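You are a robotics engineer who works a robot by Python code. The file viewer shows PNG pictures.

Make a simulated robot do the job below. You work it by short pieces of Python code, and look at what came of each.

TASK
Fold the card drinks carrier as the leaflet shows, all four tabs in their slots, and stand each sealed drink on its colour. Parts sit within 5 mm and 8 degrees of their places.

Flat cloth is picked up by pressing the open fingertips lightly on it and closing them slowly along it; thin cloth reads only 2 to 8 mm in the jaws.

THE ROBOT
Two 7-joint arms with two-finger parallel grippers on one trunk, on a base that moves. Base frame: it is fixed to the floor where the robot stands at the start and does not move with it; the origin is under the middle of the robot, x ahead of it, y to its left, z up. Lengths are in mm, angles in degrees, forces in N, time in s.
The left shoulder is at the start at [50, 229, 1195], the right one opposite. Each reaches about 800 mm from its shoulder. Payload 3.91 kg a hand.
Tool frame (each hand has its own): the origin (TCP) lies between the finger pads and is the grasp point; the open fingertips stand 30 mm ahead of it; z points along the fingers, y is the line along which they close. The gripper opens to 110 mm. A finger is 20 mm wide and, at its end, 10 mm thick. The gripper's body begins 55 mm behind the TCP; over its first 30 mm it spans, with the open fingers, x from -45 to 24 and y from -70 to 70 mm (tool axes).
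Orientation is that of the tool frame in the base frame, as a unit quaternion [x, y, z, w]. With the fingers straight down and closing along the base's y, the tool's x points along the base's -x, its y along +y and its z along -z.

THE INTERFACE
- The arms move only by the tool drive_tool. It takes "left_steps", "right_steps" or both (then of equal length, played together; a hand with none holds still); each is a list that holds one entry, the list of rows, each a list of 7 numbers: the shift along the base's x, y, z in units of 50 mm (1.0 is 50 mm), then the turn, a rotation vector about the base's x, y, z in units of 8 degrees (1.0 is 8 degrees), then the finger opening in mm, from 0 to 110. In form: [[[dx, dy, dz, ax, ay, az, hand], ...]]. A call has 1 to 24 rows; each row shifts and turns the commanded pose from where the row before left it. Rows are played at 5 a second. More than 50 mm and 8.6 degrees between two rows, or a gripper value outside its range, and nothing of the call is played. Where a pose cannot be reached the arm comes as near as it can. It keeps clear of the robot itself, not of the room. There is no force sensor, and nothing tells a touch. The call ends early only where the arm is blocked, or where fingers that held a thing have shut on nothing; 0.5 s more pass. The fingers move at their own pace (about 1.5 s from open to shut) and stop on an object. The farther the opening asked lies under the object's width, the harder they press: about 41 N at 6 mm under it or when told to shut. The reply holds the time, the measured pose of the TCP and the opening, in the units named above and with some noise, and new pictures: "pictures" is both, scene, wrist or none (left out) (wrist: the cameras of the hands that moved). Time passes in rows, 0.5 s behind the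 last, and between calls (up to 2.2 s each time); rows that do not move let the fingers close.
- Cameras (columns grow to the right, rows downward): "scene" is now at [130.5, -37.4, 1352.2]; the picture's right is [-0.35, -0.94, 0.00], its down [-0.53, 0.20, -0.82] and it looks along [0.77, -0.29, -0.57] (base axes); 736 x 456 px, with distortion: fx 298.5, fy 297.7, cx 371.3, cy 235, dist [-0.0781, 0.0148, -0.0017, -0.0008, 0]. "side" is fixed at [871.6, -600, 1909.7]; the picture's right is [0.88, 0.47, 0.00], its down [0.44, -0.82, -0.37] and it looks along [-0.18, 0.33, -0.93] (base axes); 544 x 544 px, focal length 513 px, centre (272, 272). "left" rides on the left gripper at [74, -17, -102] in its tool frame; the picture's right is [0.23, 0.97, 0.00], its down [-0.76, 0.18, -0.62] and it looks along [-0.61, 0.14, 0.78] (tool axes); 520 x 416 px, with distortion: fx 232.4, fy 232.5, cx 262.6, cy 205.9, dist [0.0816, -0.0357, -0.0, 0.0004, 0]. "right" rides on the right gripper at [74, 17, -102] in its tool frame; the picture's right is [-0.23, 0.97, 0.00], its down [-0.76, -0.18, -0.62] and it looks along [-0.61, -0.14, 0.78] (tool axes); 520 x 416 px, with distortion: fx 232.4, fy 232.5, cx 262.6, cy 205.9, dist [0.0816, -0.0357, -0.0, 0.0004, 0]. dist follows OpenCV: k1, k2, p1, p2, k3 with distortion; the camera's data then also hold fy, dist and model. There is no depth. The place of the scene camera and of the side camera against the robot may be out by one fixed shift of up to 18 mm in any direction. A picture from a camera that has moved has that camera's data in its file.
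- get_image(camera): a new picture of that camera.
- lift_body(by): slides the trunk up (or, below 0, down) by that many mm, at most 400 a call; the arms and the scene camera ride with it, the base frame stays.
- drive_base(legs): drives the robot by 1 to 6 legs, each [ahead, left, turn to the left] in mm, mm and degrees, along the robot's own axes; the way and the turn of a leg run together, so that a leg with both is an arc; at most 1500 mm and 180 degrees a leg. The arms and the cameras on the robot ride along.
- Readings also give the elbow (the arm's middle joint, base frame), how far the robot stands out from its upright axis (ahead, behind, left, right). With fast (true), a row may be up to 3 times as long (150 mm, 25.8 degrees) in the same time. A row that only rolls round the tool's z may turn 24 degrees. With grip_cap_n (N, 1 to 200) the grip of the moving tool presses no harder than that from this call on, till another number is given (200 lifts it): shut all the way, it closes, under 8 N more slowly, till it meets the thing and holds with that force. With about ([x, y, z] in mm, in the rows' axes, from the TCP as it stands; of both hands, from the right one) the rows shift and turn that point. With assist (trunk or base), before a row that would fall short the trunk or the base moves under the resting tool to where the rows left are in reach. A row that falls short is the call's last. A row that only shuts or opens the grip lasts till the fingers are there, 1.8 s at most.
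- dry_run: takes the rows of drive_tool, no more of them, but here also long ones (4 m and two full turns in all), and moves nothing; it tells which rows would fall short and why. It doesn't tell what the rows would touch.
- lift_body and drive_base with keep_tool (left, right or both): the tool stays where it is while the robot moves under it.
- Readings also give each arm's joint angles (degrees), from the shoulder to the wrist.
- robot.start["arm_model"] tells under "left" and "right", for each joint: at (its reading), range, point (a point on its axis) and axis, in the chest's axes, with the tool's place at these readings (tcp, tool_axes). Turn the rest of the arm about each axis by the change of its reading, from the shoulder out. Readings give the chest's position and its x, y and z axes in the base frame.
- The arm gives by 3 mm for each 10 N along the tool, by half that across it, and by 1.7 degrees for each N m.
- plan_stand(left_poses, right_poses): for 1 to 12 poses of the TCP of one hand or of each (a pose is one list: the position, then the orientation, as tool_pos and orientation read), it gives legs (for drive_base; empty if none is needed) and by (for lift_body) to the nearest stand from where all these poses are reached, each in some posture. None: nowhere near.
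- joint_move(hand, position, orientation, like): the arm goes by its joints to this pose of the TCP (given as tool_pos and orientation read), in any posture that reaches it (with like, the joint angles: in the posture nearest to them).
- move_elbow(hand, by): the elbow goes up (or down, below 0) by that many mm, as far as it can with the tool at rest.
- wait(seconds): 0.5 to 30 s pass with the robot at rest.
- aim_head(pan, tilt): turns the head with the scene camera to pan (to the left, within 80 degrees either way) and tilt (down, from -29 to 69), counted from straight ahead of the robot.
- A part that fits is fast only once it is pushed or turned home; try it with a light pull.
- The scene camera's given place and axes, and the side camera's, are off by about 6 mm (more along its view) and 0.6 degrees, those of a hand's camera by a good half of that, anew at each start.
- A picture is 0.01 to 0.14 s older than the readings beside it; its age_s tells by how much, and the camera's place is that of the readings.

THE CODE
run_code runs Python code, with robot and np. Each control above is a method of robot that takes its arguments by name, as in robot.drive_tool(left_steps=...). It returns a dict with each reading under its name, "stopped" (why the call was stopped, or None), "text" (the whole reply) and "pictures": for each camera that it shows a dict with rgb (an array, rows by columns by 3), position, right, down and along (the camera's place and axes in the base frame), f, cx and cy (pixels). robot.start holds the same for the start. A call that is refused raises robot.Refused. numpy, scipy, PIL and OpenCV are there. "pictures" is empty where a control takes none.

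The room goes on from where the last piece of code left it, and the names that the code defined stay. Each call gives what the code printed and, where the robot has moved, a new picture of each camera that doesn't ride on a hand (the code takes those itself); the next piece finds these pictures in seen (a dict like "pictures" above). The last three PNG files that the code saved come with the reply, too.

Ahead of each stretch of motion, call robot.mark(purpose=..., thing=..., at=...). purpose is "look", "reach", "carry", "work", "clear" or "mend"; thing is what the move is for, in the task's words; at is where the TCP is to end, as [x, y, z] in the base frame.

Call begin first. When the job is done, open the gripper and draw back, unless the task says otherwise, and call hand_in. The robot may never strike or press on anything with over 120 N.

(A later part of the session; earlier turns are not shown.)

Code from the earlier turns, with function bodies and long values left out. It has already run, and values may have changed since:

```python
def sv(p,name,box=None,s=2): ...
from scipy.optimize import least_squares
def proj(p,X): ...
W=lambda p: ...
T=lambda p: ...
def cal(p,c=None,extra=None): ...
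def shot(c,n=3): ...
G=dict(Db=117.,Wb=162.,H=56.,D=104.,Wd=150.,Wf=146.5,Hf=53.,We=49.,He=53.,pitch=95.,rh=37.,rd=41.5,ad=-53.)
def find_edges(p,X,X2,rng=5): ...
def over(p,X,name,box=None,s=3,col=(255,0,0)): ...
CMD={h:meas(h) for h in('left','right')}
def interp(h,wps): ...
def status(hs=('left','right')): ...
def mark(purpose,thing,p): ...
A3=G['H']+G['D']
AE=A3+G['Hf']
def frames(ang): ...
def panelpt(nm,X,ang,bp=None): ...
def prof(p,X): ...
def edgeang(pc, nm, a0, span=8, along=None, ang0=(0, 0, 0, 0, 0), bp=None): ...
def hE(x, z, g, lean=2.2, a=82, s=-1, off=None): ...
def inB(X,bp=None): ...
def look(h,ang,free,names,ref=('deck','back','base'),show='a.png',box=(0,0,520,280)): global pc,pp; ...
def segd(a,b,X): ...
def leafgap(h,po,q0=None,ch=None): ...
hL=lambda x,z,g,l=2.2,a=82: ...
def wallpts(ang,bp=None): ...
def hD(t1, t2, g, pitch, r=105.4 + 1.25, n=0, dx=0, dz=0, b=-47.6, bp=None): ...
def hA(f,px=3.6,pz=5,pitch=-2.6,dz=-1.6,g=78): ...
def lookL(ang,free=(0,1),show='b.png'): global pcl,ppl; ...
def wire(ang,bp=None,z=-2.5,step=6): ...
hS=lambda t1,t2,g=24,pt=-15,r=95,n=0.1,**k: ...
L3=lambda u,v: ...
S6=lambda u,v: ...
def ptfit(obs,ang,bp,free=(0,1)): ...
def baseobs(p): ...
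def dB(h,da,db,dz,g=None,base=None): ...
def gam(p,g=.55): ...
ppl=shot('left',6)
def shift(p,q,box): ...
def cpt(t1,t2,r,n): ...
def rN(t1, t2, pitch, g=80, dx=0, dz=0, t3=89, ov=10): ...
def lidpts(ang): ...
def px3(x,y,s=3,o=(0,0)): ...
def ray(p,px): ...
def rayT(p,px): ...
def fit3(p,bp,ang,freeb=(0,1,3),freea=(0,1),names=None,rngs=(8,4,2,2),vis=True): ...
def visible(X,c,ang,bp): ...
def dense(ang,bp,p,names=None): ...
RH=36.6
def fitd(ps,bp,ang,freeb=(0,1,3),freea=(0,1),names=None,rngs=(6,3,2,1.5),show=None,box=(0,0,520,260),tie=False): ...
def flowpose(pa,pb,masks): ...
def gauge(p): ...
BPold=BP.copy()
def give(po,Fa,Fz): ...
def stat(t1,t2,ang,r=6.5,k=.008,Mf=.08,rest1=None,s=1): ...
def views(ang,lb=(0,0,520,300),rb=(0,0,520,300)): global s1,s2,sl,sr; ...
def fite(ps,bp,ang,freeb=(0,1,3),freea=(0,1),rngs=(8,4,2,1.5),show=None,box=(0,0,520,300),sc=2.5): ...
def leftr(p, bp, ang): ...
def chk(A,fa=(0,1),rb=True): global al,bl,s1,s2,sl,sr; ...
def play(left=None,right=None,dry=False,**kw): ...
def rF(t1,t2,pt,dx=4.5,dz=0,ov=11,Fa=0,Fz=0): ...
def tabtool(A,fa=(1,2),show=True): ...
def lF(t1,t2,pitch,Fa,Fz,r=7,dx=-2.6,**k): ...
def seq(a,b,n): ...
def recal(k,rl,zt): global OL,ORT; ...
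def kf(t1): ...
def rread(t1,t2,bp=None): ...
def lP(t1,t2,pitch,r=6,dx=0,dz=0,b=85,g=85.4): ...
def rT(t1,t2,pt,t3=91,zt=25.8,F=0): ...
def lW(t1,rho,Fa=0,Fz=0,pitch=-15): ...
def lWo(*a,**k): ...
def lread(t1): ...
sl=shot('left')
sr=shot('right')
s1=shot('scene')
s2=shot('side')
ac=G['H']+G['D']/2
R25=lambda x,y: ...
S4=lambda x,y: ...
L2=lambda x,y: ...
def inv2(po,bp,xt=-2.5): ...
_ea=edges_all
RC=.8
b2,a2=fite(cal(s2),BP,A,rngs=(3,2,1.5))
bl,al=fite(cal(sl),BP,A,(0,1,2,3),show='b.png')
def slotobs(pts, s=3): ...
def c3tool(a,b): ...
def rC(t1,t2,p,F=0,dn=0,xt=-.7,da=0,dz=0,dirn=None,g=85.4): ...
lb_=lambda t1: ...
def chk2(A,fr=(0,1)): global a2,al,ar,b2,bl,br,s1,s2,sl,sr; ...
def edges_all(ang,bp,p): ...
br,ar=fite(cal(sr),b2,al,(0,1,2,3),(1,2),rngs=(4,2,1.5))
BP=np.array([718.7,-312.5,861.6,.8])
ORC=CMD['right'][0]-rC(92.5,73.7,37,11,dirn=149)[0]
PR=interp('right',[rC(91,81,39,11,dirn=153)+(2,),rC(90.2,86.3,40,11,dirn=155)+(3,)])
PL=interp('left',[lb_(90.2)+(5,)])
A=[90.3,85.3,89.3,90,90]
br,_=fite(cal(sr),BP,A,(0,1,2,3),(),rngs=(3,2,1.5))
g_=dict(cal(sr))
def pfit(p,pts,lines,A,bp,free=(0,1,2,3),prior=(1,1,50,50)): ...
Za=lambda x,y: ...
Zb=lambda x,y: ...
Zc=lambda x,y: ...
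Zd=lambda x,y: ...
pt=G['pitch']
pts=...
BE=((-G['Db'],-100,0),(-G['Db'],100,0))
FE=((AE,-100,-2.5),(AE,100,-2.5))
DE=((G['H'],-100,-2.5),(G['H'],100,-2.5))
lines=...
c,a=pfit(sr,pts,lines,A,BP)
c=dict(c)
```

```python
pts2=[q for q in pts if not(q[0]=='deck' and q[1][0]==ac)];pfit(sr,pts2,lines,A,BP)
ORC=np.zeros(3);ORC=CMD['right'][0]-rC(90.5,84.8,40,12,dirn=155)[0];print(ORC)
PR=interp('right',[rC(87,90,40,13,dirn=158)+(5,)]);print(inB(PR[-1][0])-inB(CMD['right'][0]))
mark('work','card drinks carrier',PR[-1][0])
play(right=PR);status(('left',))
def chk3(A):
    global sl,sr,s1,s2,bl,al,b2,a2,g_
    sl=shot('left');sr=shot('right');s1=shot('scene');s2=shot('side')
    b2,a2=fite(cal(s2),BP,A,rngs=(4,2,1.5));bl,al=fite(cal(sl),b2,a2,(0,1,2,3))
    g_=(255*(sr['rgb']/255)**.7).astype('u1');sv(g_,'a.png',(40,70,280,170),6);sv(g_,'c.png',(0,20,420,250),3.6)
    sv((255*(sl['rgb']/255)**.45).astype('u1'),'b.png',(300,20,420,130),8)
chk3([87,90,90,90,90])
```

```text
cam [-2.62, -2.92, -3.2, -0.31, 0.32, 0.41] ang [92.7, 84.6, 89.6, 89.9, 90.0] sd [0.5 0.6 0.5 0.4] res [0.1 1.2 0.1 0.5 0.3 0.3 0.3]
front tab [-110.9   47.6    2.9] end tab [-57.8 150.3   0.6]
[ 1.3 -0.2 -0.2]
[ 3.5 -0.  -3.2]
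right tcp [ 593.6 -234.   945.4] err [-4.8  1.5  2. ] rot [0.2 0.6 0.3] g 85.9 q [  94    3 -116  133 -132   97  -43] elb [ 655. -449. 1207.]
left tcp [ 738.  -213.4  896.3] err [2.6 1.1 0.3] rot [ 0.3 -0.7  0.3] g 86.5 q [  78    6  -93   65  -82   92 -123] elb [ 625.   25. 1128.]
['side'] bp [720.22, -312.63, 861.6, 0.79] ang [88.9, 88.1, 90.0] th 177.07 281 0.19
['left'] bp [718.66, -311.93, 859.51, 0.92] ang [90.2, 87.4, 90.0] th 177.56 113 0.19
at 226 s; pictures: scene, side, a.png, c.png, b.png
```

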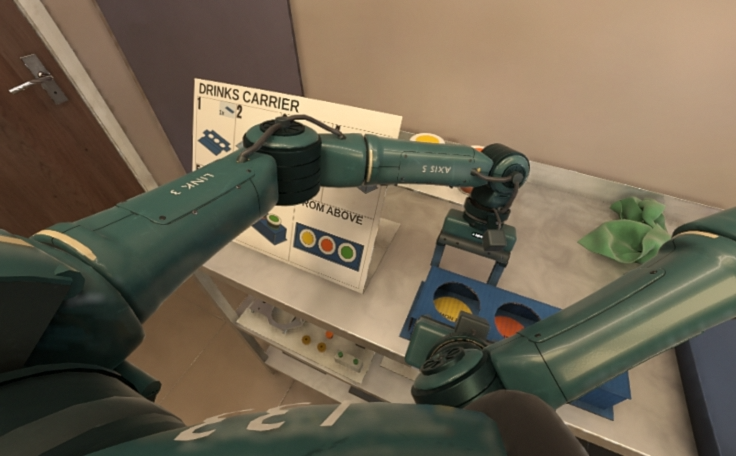

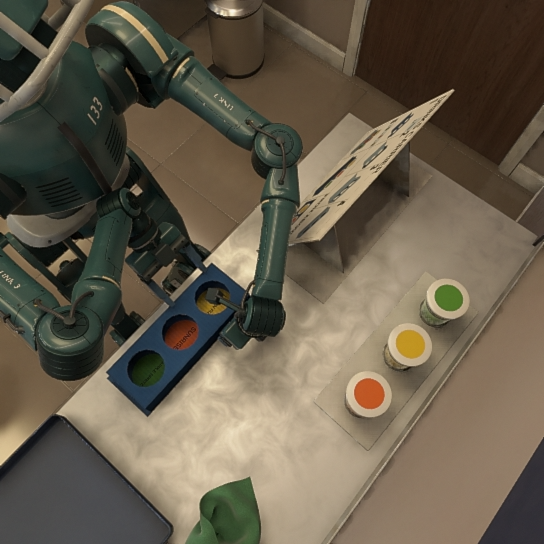

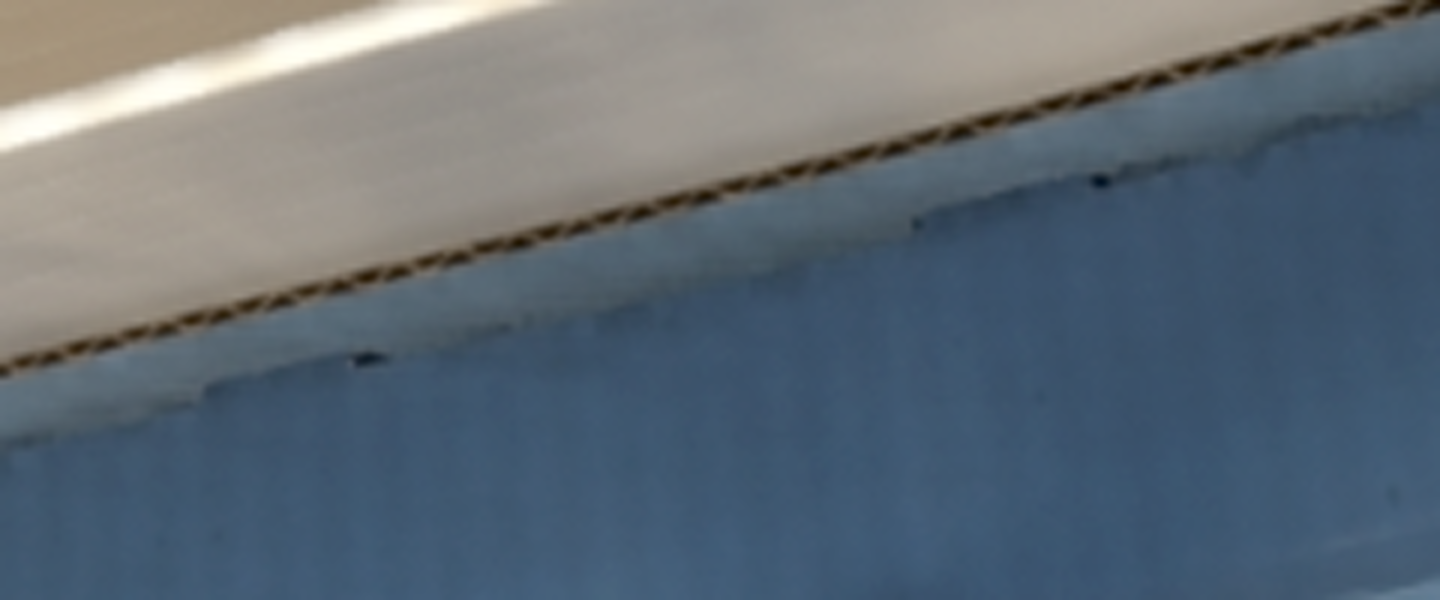

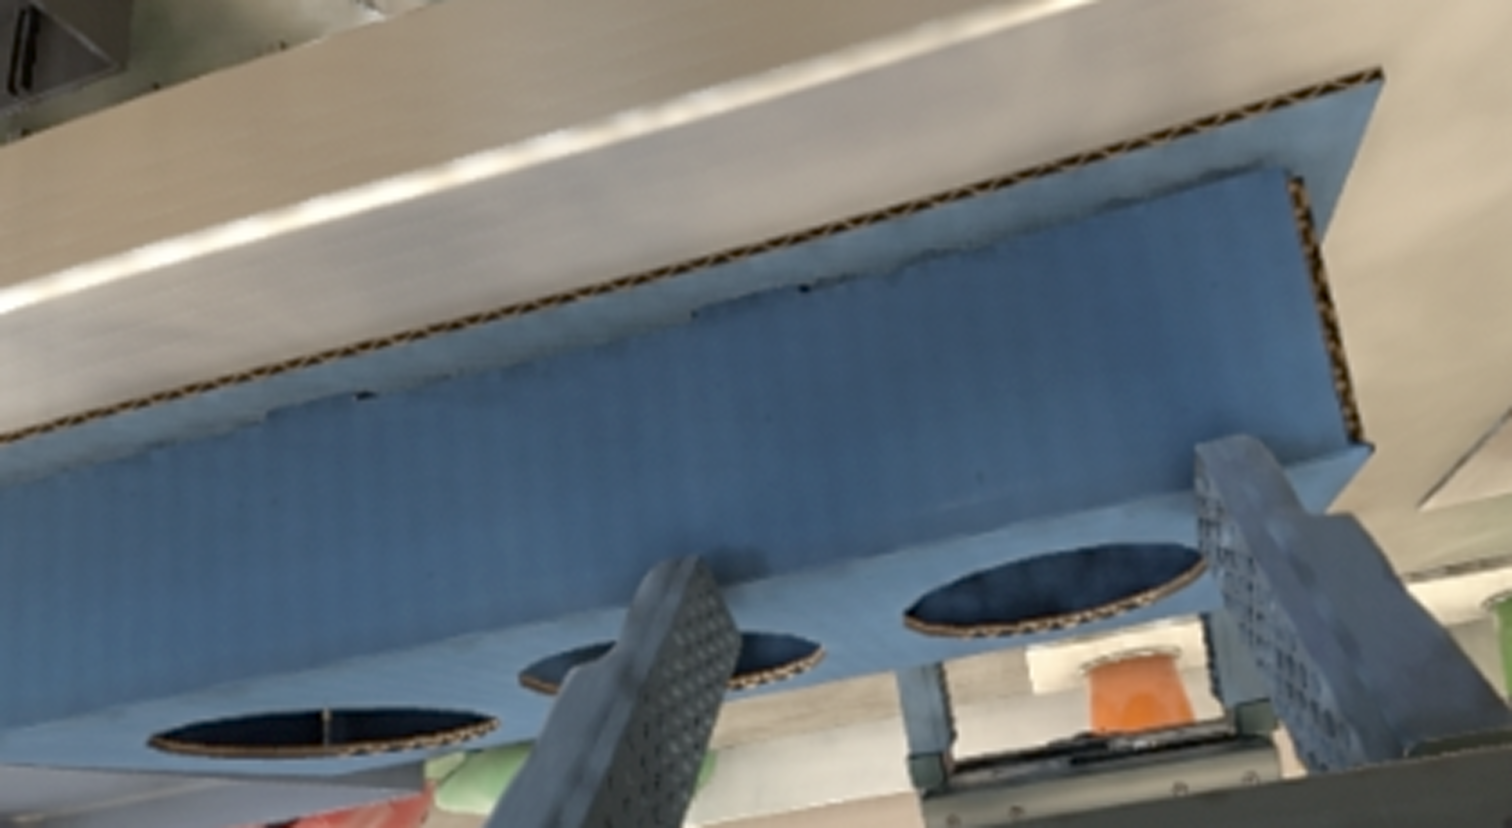

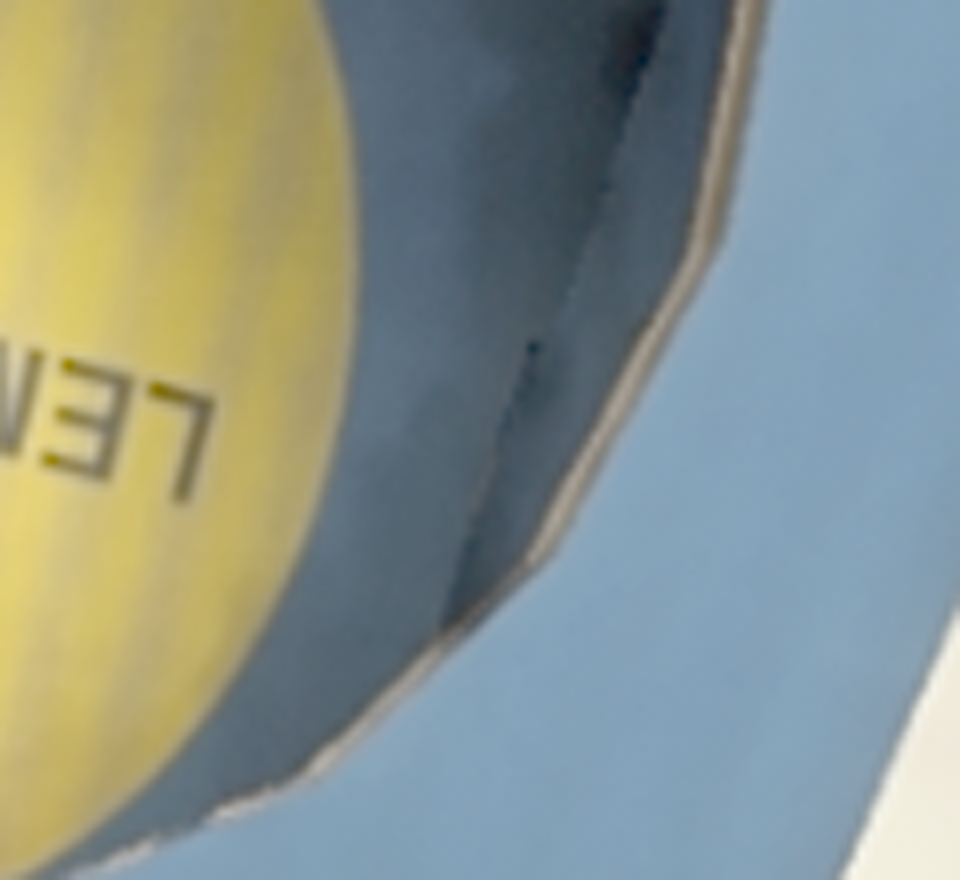

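```python
pts=[('base',(-G['Db'],G['Wb'],0),Zc(1383,79)),('front',(AE,147.2,-2.5),Zc(1282,168)),('endL',(ac+49.6,203.5,-2.5),Zc(1301,175)),('deck',(A3,150.2,-2.5),Zc(1374,449)),
('base',(-107.5,-35.5,0),Zd(387,351)),('front',(AE+2.3,-57.6,-2.5),Zd(207,390)),('front',(AE+2.3,37.6,-2.5),Zd(923,216))]
lines=[('base',)+BE+(Zd(0,385),),('base',)+BE+(Zd(1400,22),),('front',)+FE+(Zd(0,453),),('front',)+FE+(Zd(700,288),),('front',)+FE+(Zd(1430,104),),('deck',)+DE+(Zc(1000,653),),('deck',)+DE+(Zc(500,748),)]
c,a=pfit(sr,pts,lines,[90,87.7,90,90,90],BP+[1,0,0,0])
PR=interp('right',[dB('right',3.3,0,.2)+(4,)])
mark('work','card drinks carrier',PR[-1][0])
play(right=PR);status(('left',))
chk3([87.5,90,90,90,90])
```

```text
cam [-1.14, 0.91, -2.87, 0.39, -0.03, 0.09] ang [91.5, 86.6, 90.2, 90.2, 90.0] sd [0.5 0.6 0.6 0.4] res [0.1 1.4 0.2 0.7 0.7 0.1 0.8]
front tab [-108.4   47.6    1.5] end tab [-55.9 149.9  -0.1]
right tcp [ 595.3 -233.7  945.6] err [-6.5  1.8  2. ] rot [0.1 0.8 0.4] g 85.9 q [  95    4 -116  133 -132   97  -44] elb [ 651. -448. 1207.]
left tcp [ 738.9 -212.5  896.7] err [3.5 2.  0.7] rot [ 0.3 -0.9  0.4] g 86.5 q [  78    6  -93   65  -82   92 -123] elb [ 628.   21. 1126.]
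['side'] bp [721.32, -312.49, 861.6, 0.84] ang [89.1, 88.1, 90.0] th 177.15 278 0.04
['left'] bp [719.39, -311.44, 859.04, 0.99] ang [90.1, 87.4, 90.0] th 177.46 113 0.2
at 227 s; pictures: scene, side, a.png, c.png, b.png
```

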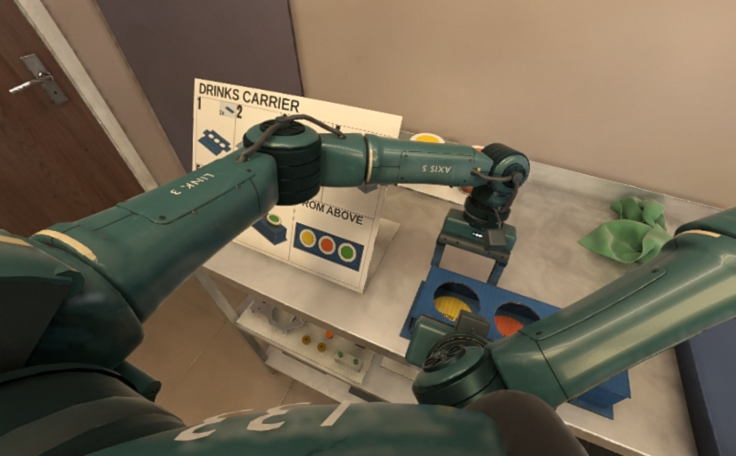

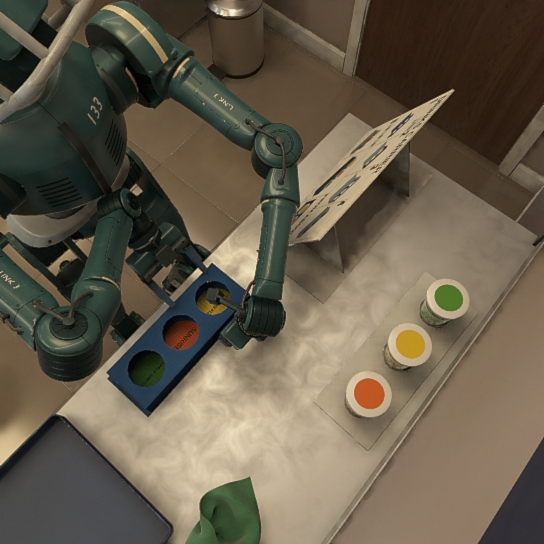

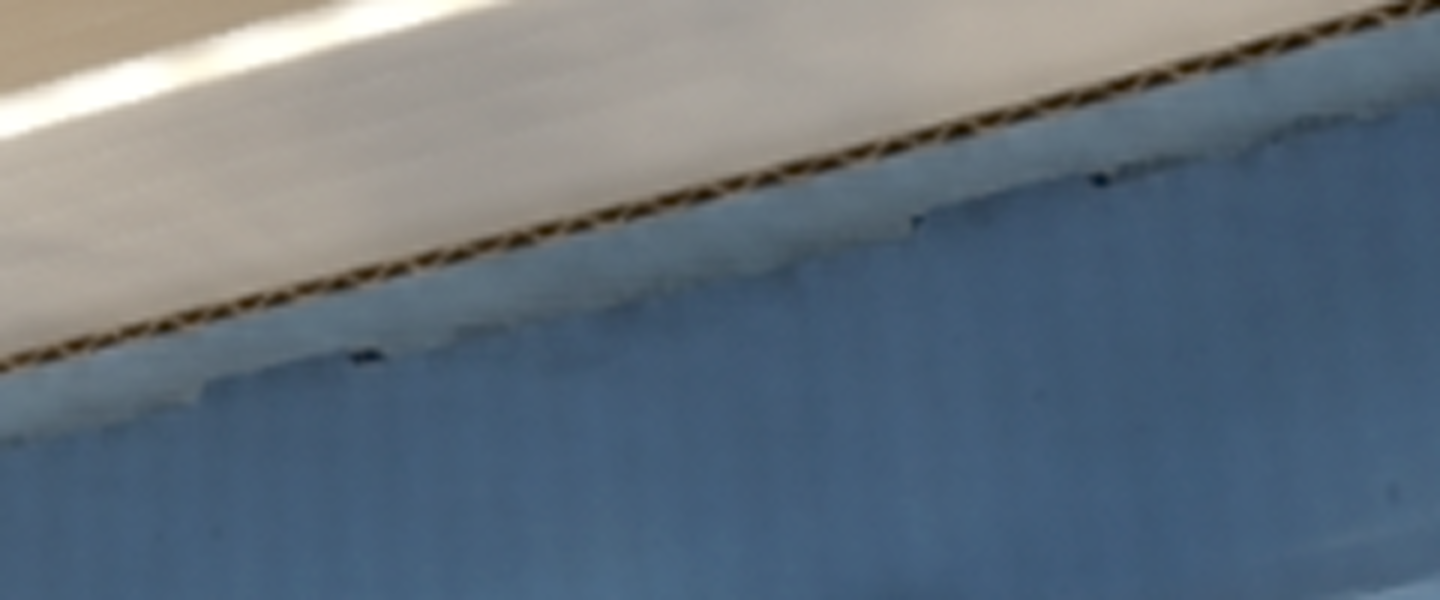

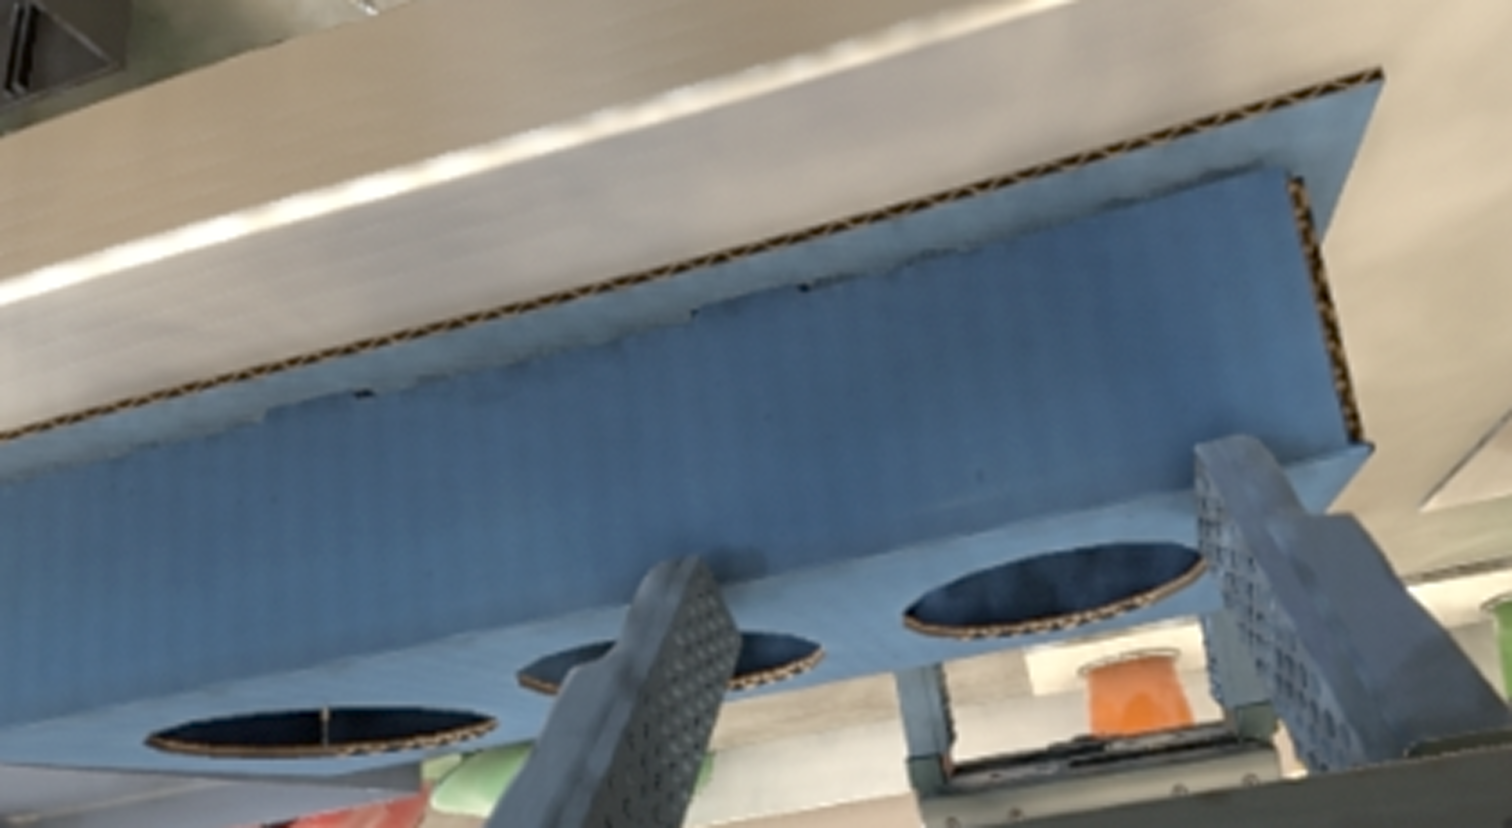

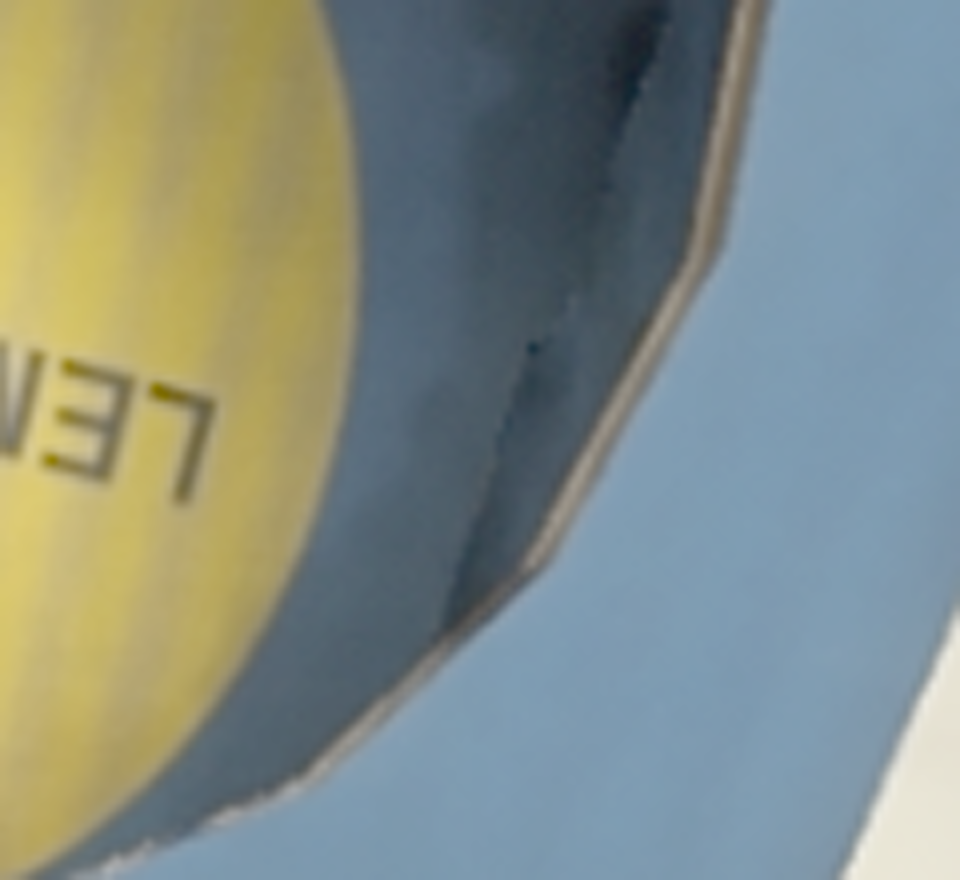

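```python
PR=interp('right',[dB('right',-.5,0,3)+(3,)])
mark('work','card drinks carrier',PR[-1][0])
play(right=PR);status(('left',))
chk3([87.5,89.5,90,90,90])
```

```text
right tcp [ 597.  -234.7  948. ] err [-4.3  0.7  1.4] rot [0.1 0.6 0.6] g 85.9 q [  95    4 -115  133 -132   97  -44] elb [ 653. -450. 1209.]
left tcp [ 739.4 -212.5  896.6] err [3.9 2.  0.6] rot [ 0.3 -0.9  0.4] g 86.6 q [  78    6  -93   65  -82   92 -123] elb [ 628.   21. 1126.]
['side'] bp [721.36, -312.45, 861.6, 0.88] ang [87.1, 88.1, 90.0] th 175.15 286 0.21
['left'] bp [718.48, -311.34, 859.3, 1.01] ang [87.5, 88.8, 90.0] th 176.26 117 0.2
at 227 s; pictures: scene, side, a.png, c.png, b.png
```

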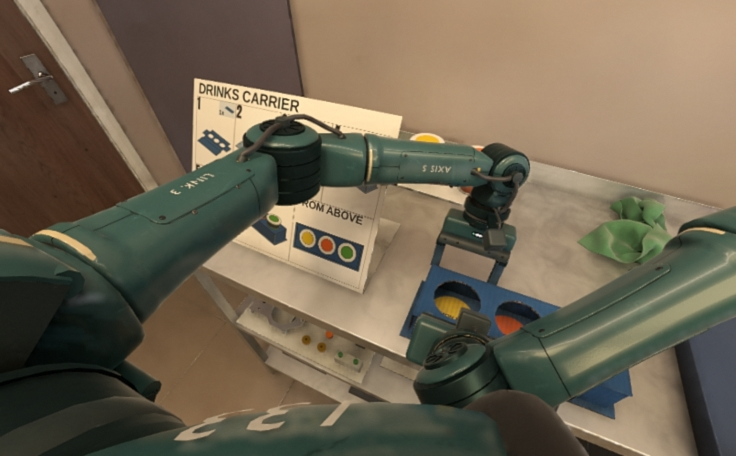

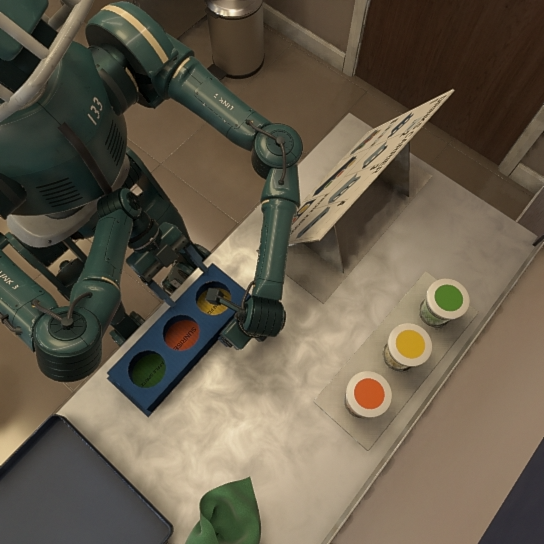

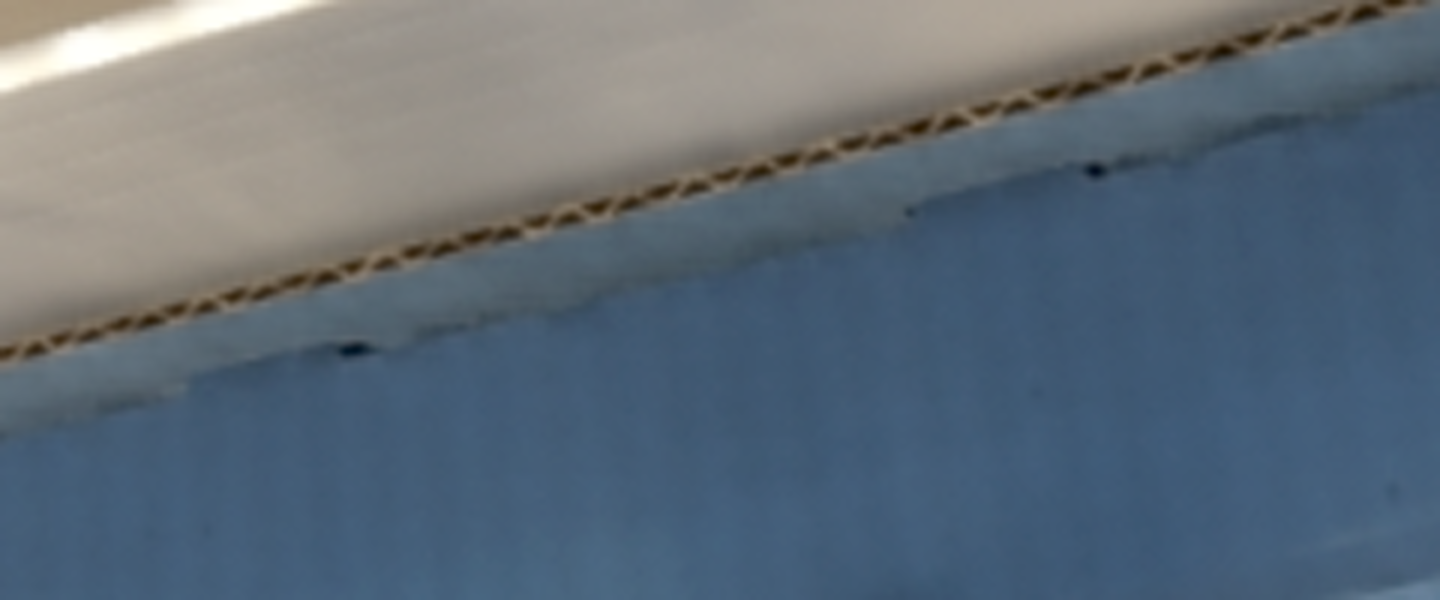

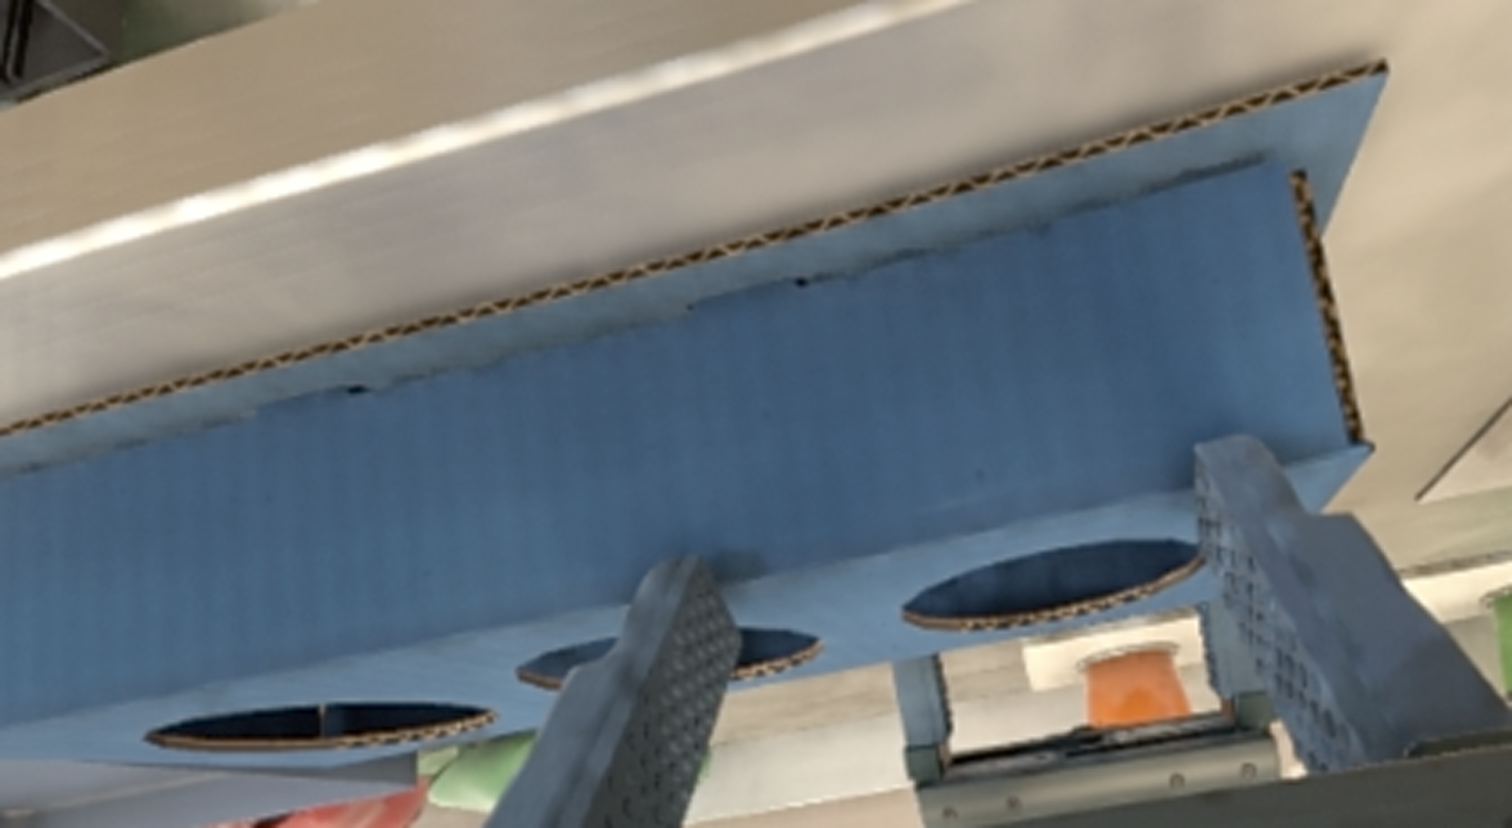

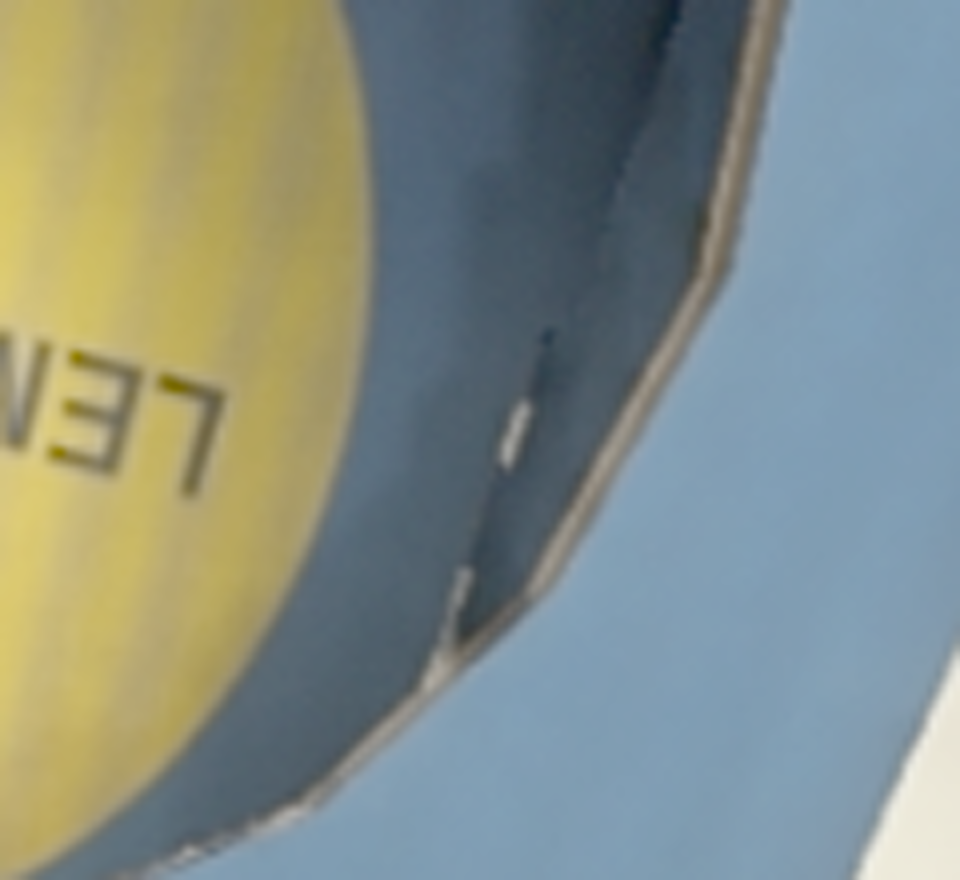

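```python
pts=[('base',(-G['Db'],G['Wb'],0),Zc(1388,71)),('front',(AE,147.2,-2.5),Zc(1284,162)),('endL',(ac+49.6,203.5,-2.5),Zc(1305,170)),('deck',(A3,150.2,-2.5),Zc(1374,449)),
('base',(-107.5,-35.5,0),Zd(373,342)),('front',(AE+2.3,-57.6,-2.5),Zd(193,381)),('front',(AE+2.3,37.6,-2.5),Zd(918,206))]
lines=[('base',)+BE+(Zd(0,370),),('base',)+BE+(Zd(1400,13),),('front',)+FE+(Zd(0,442),),('front',)+FE+(Zd(700,277),),('front',)+FE+(Zd(1430,92),),('deck',)+DE+(Zc(1000,642),),('deck',)+DE+(Zc(500,739),)]
c,a=pfit(sr,pts,lines,[90,87.7,90,90,90],BP+[2,0,0,0])
fite(cal(ppl),BPold,[88.4,91.7,89,90,90],(0,1,2,3))
PR=interp('right',[dB('right',3.0,0,-1.3)+(4,)])
mark('work','card drinks carrier',PR[-1][0])
play(right=PR);status(('left',))
chk3([85,91,90,90,90])
```

```text
cam [-3.51, -5.82, -4.88, -1.21, 0.39, 0.52] ang [90.9, 87.2, 89.8, 89.9, 90.0] sd [0.5 0.6 0.6 0.4] res [0.2 1.6 0.3 0.6 0.6 0.1 0.9]
front tab [-108.3   47.6    1.5] end tab [-55.4 150.3  -0.1]
['left'] bp [714.28, -310.9, 860.37, 1.48] ang [88.2, 91.8, 89.0] th 179.98 167 0.17
right tcp [ 597.3 -234.8  948.1] err [-6.9  0.6  2.8] rot [0.2 0.7 0.7] g 85.9 q [  95    4 -115  133 -132   96  -44] elb [ 654. -451. 1210.]
left tcp [ 739.4 -212.4  896.8] err [4.  2.1 0.8] rot [ 0.4 -1.1  0.4] g 86.5 q [  78    6  -93   65  -82   92 -123] elb [ 628.   21. 1126.]
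['side'] bp [721.54, -312.47, 861.6, 0.98] ang [87.1, 88.1, 90.0] th 175.12 288 0.22
['left'] bp [719.1, -311.36, 858.17, 1.13] ang [87.4, 88.8, 90.0] th 176.19 118 0.05
at 228 s; pictures: scene, side, a.png, c.png, b.png
```

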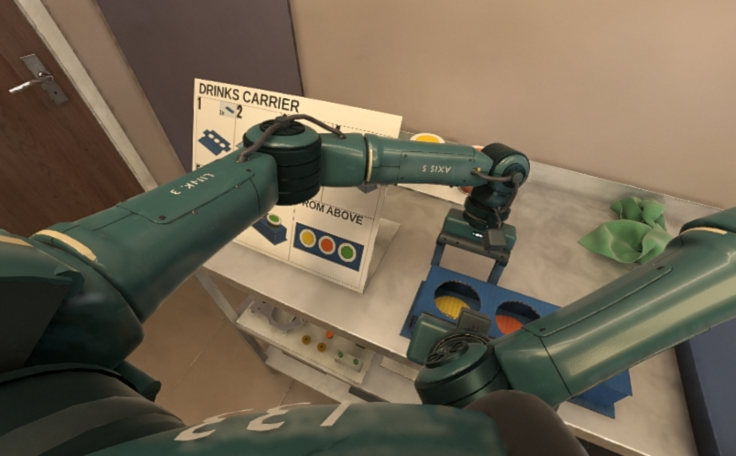

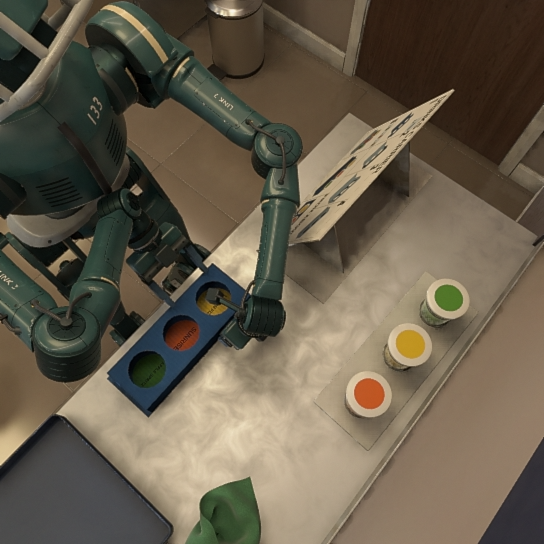

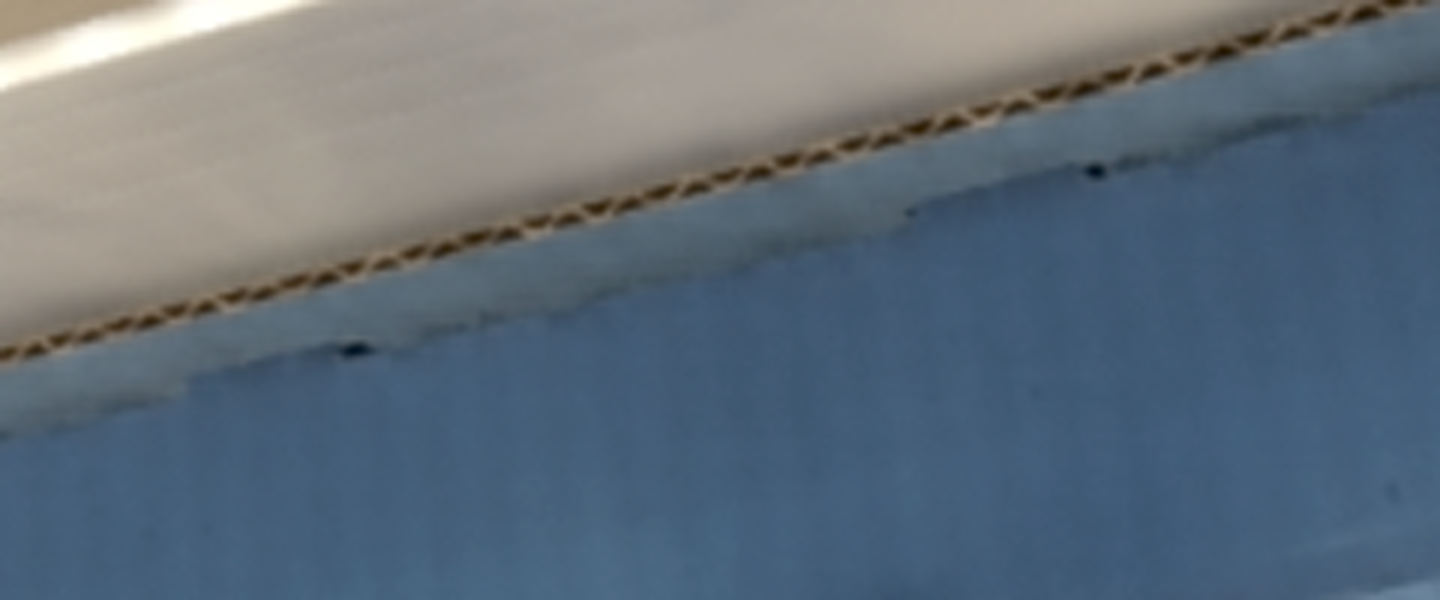

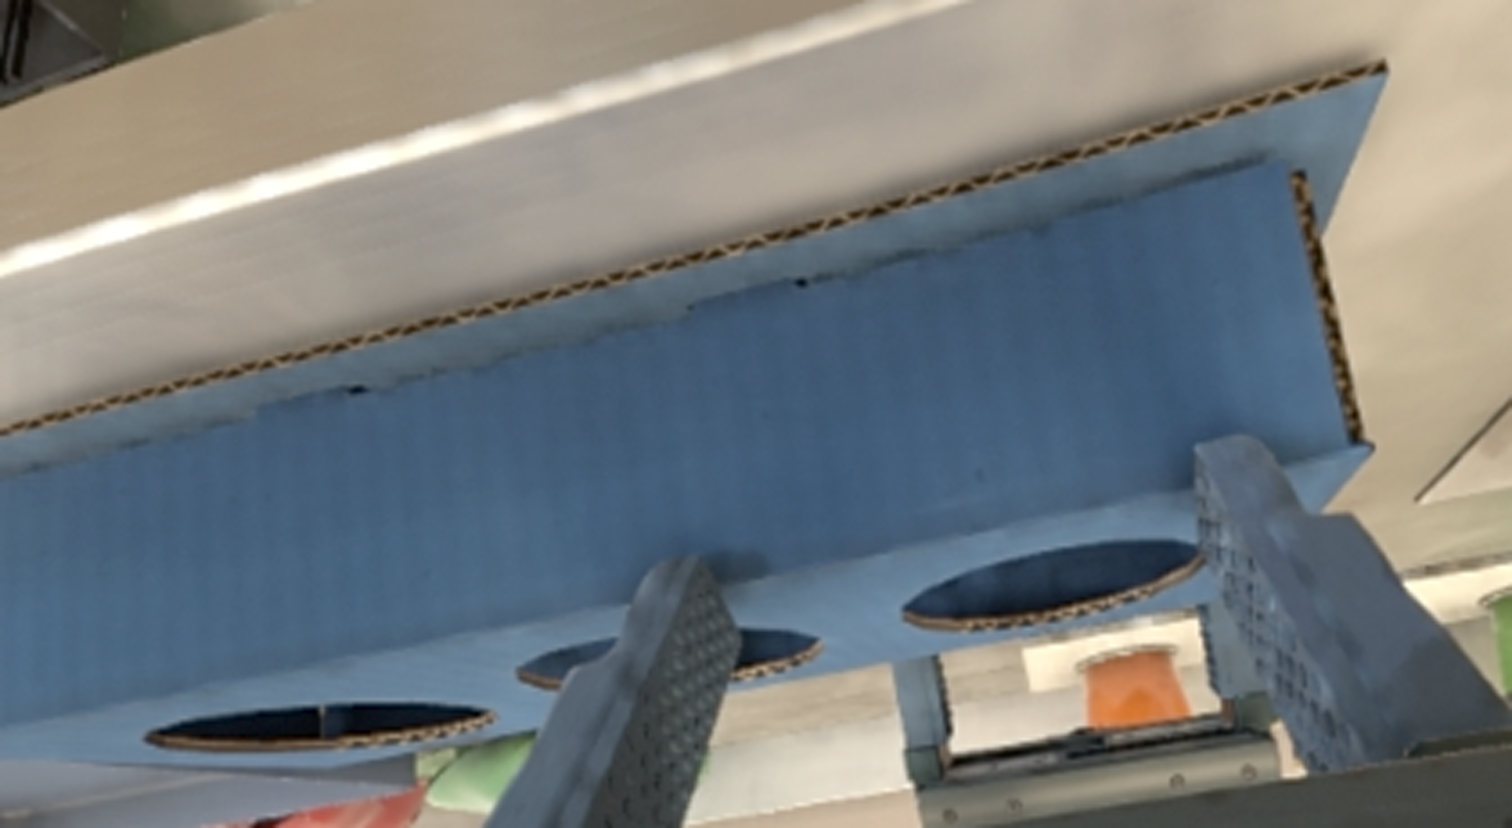

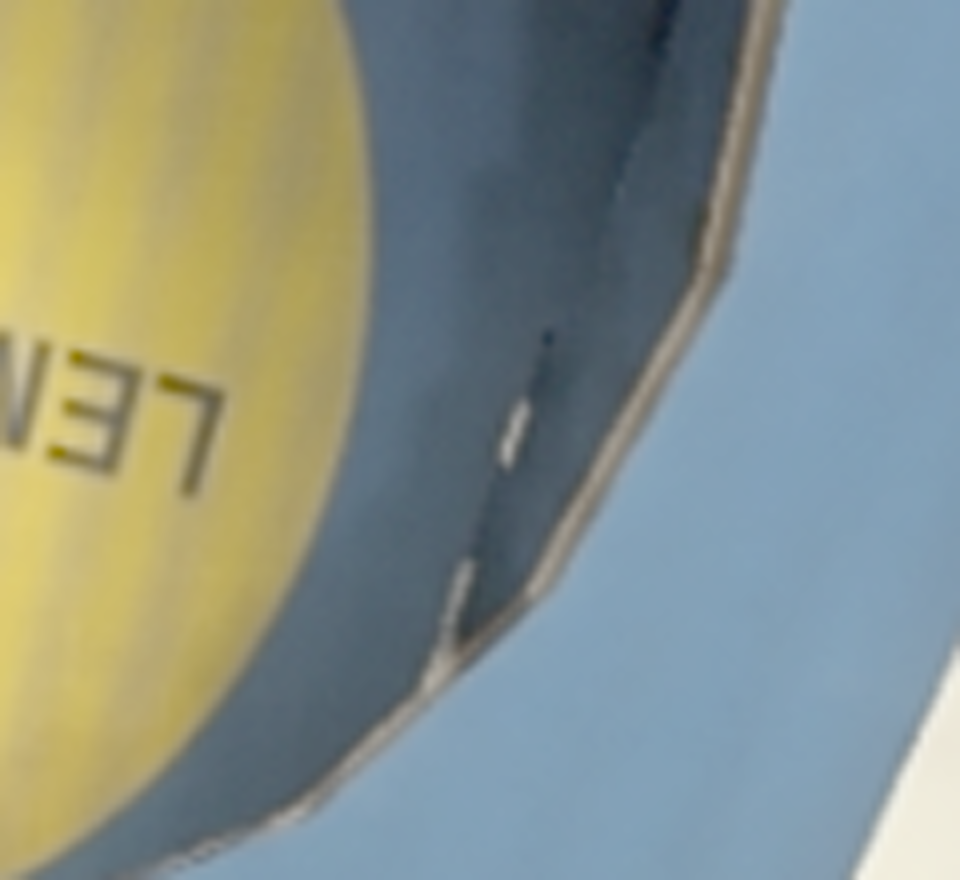

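```python
S4=CMD['right']
PR=interp('right',[dB('right',-11,0,3.5)+(4,)])
mark('mend','card drinks carrier',PR[-1][0])
play(right=PR);status(('left',))
chk3([90,85,90,90,90])
```

```text
right tcp [ 592.6 -233.3  948.4] err [-0.7  2.3 -0.4] rot [0.  0.2 0.1] g 86.0 q [  95    3 -115  134 -132   98  -43] elb [ 654. -447. 1206.]
left tcp [ 735.4 -214.   896. ] err [-0.1  0.6 -0. ] rot [ 0.3 -0.1  0.1] g 86.6 q [  78    6  -93   65  -82   93 -123] elb [ 626.   22. 1124.]
['side'] bp [716.52, -313.51, 861.6, 0.64] ang [89.7, 88.2, 90.0] th 177.89 300 0.15
['left'] bp [714.54, -314.05, 859.44, 0.76] ang [90.9, 87.2, 90.0] th 178.08 113 0.2
at 229 s; pictures: scene, side, a.png, c.png, b.png
```

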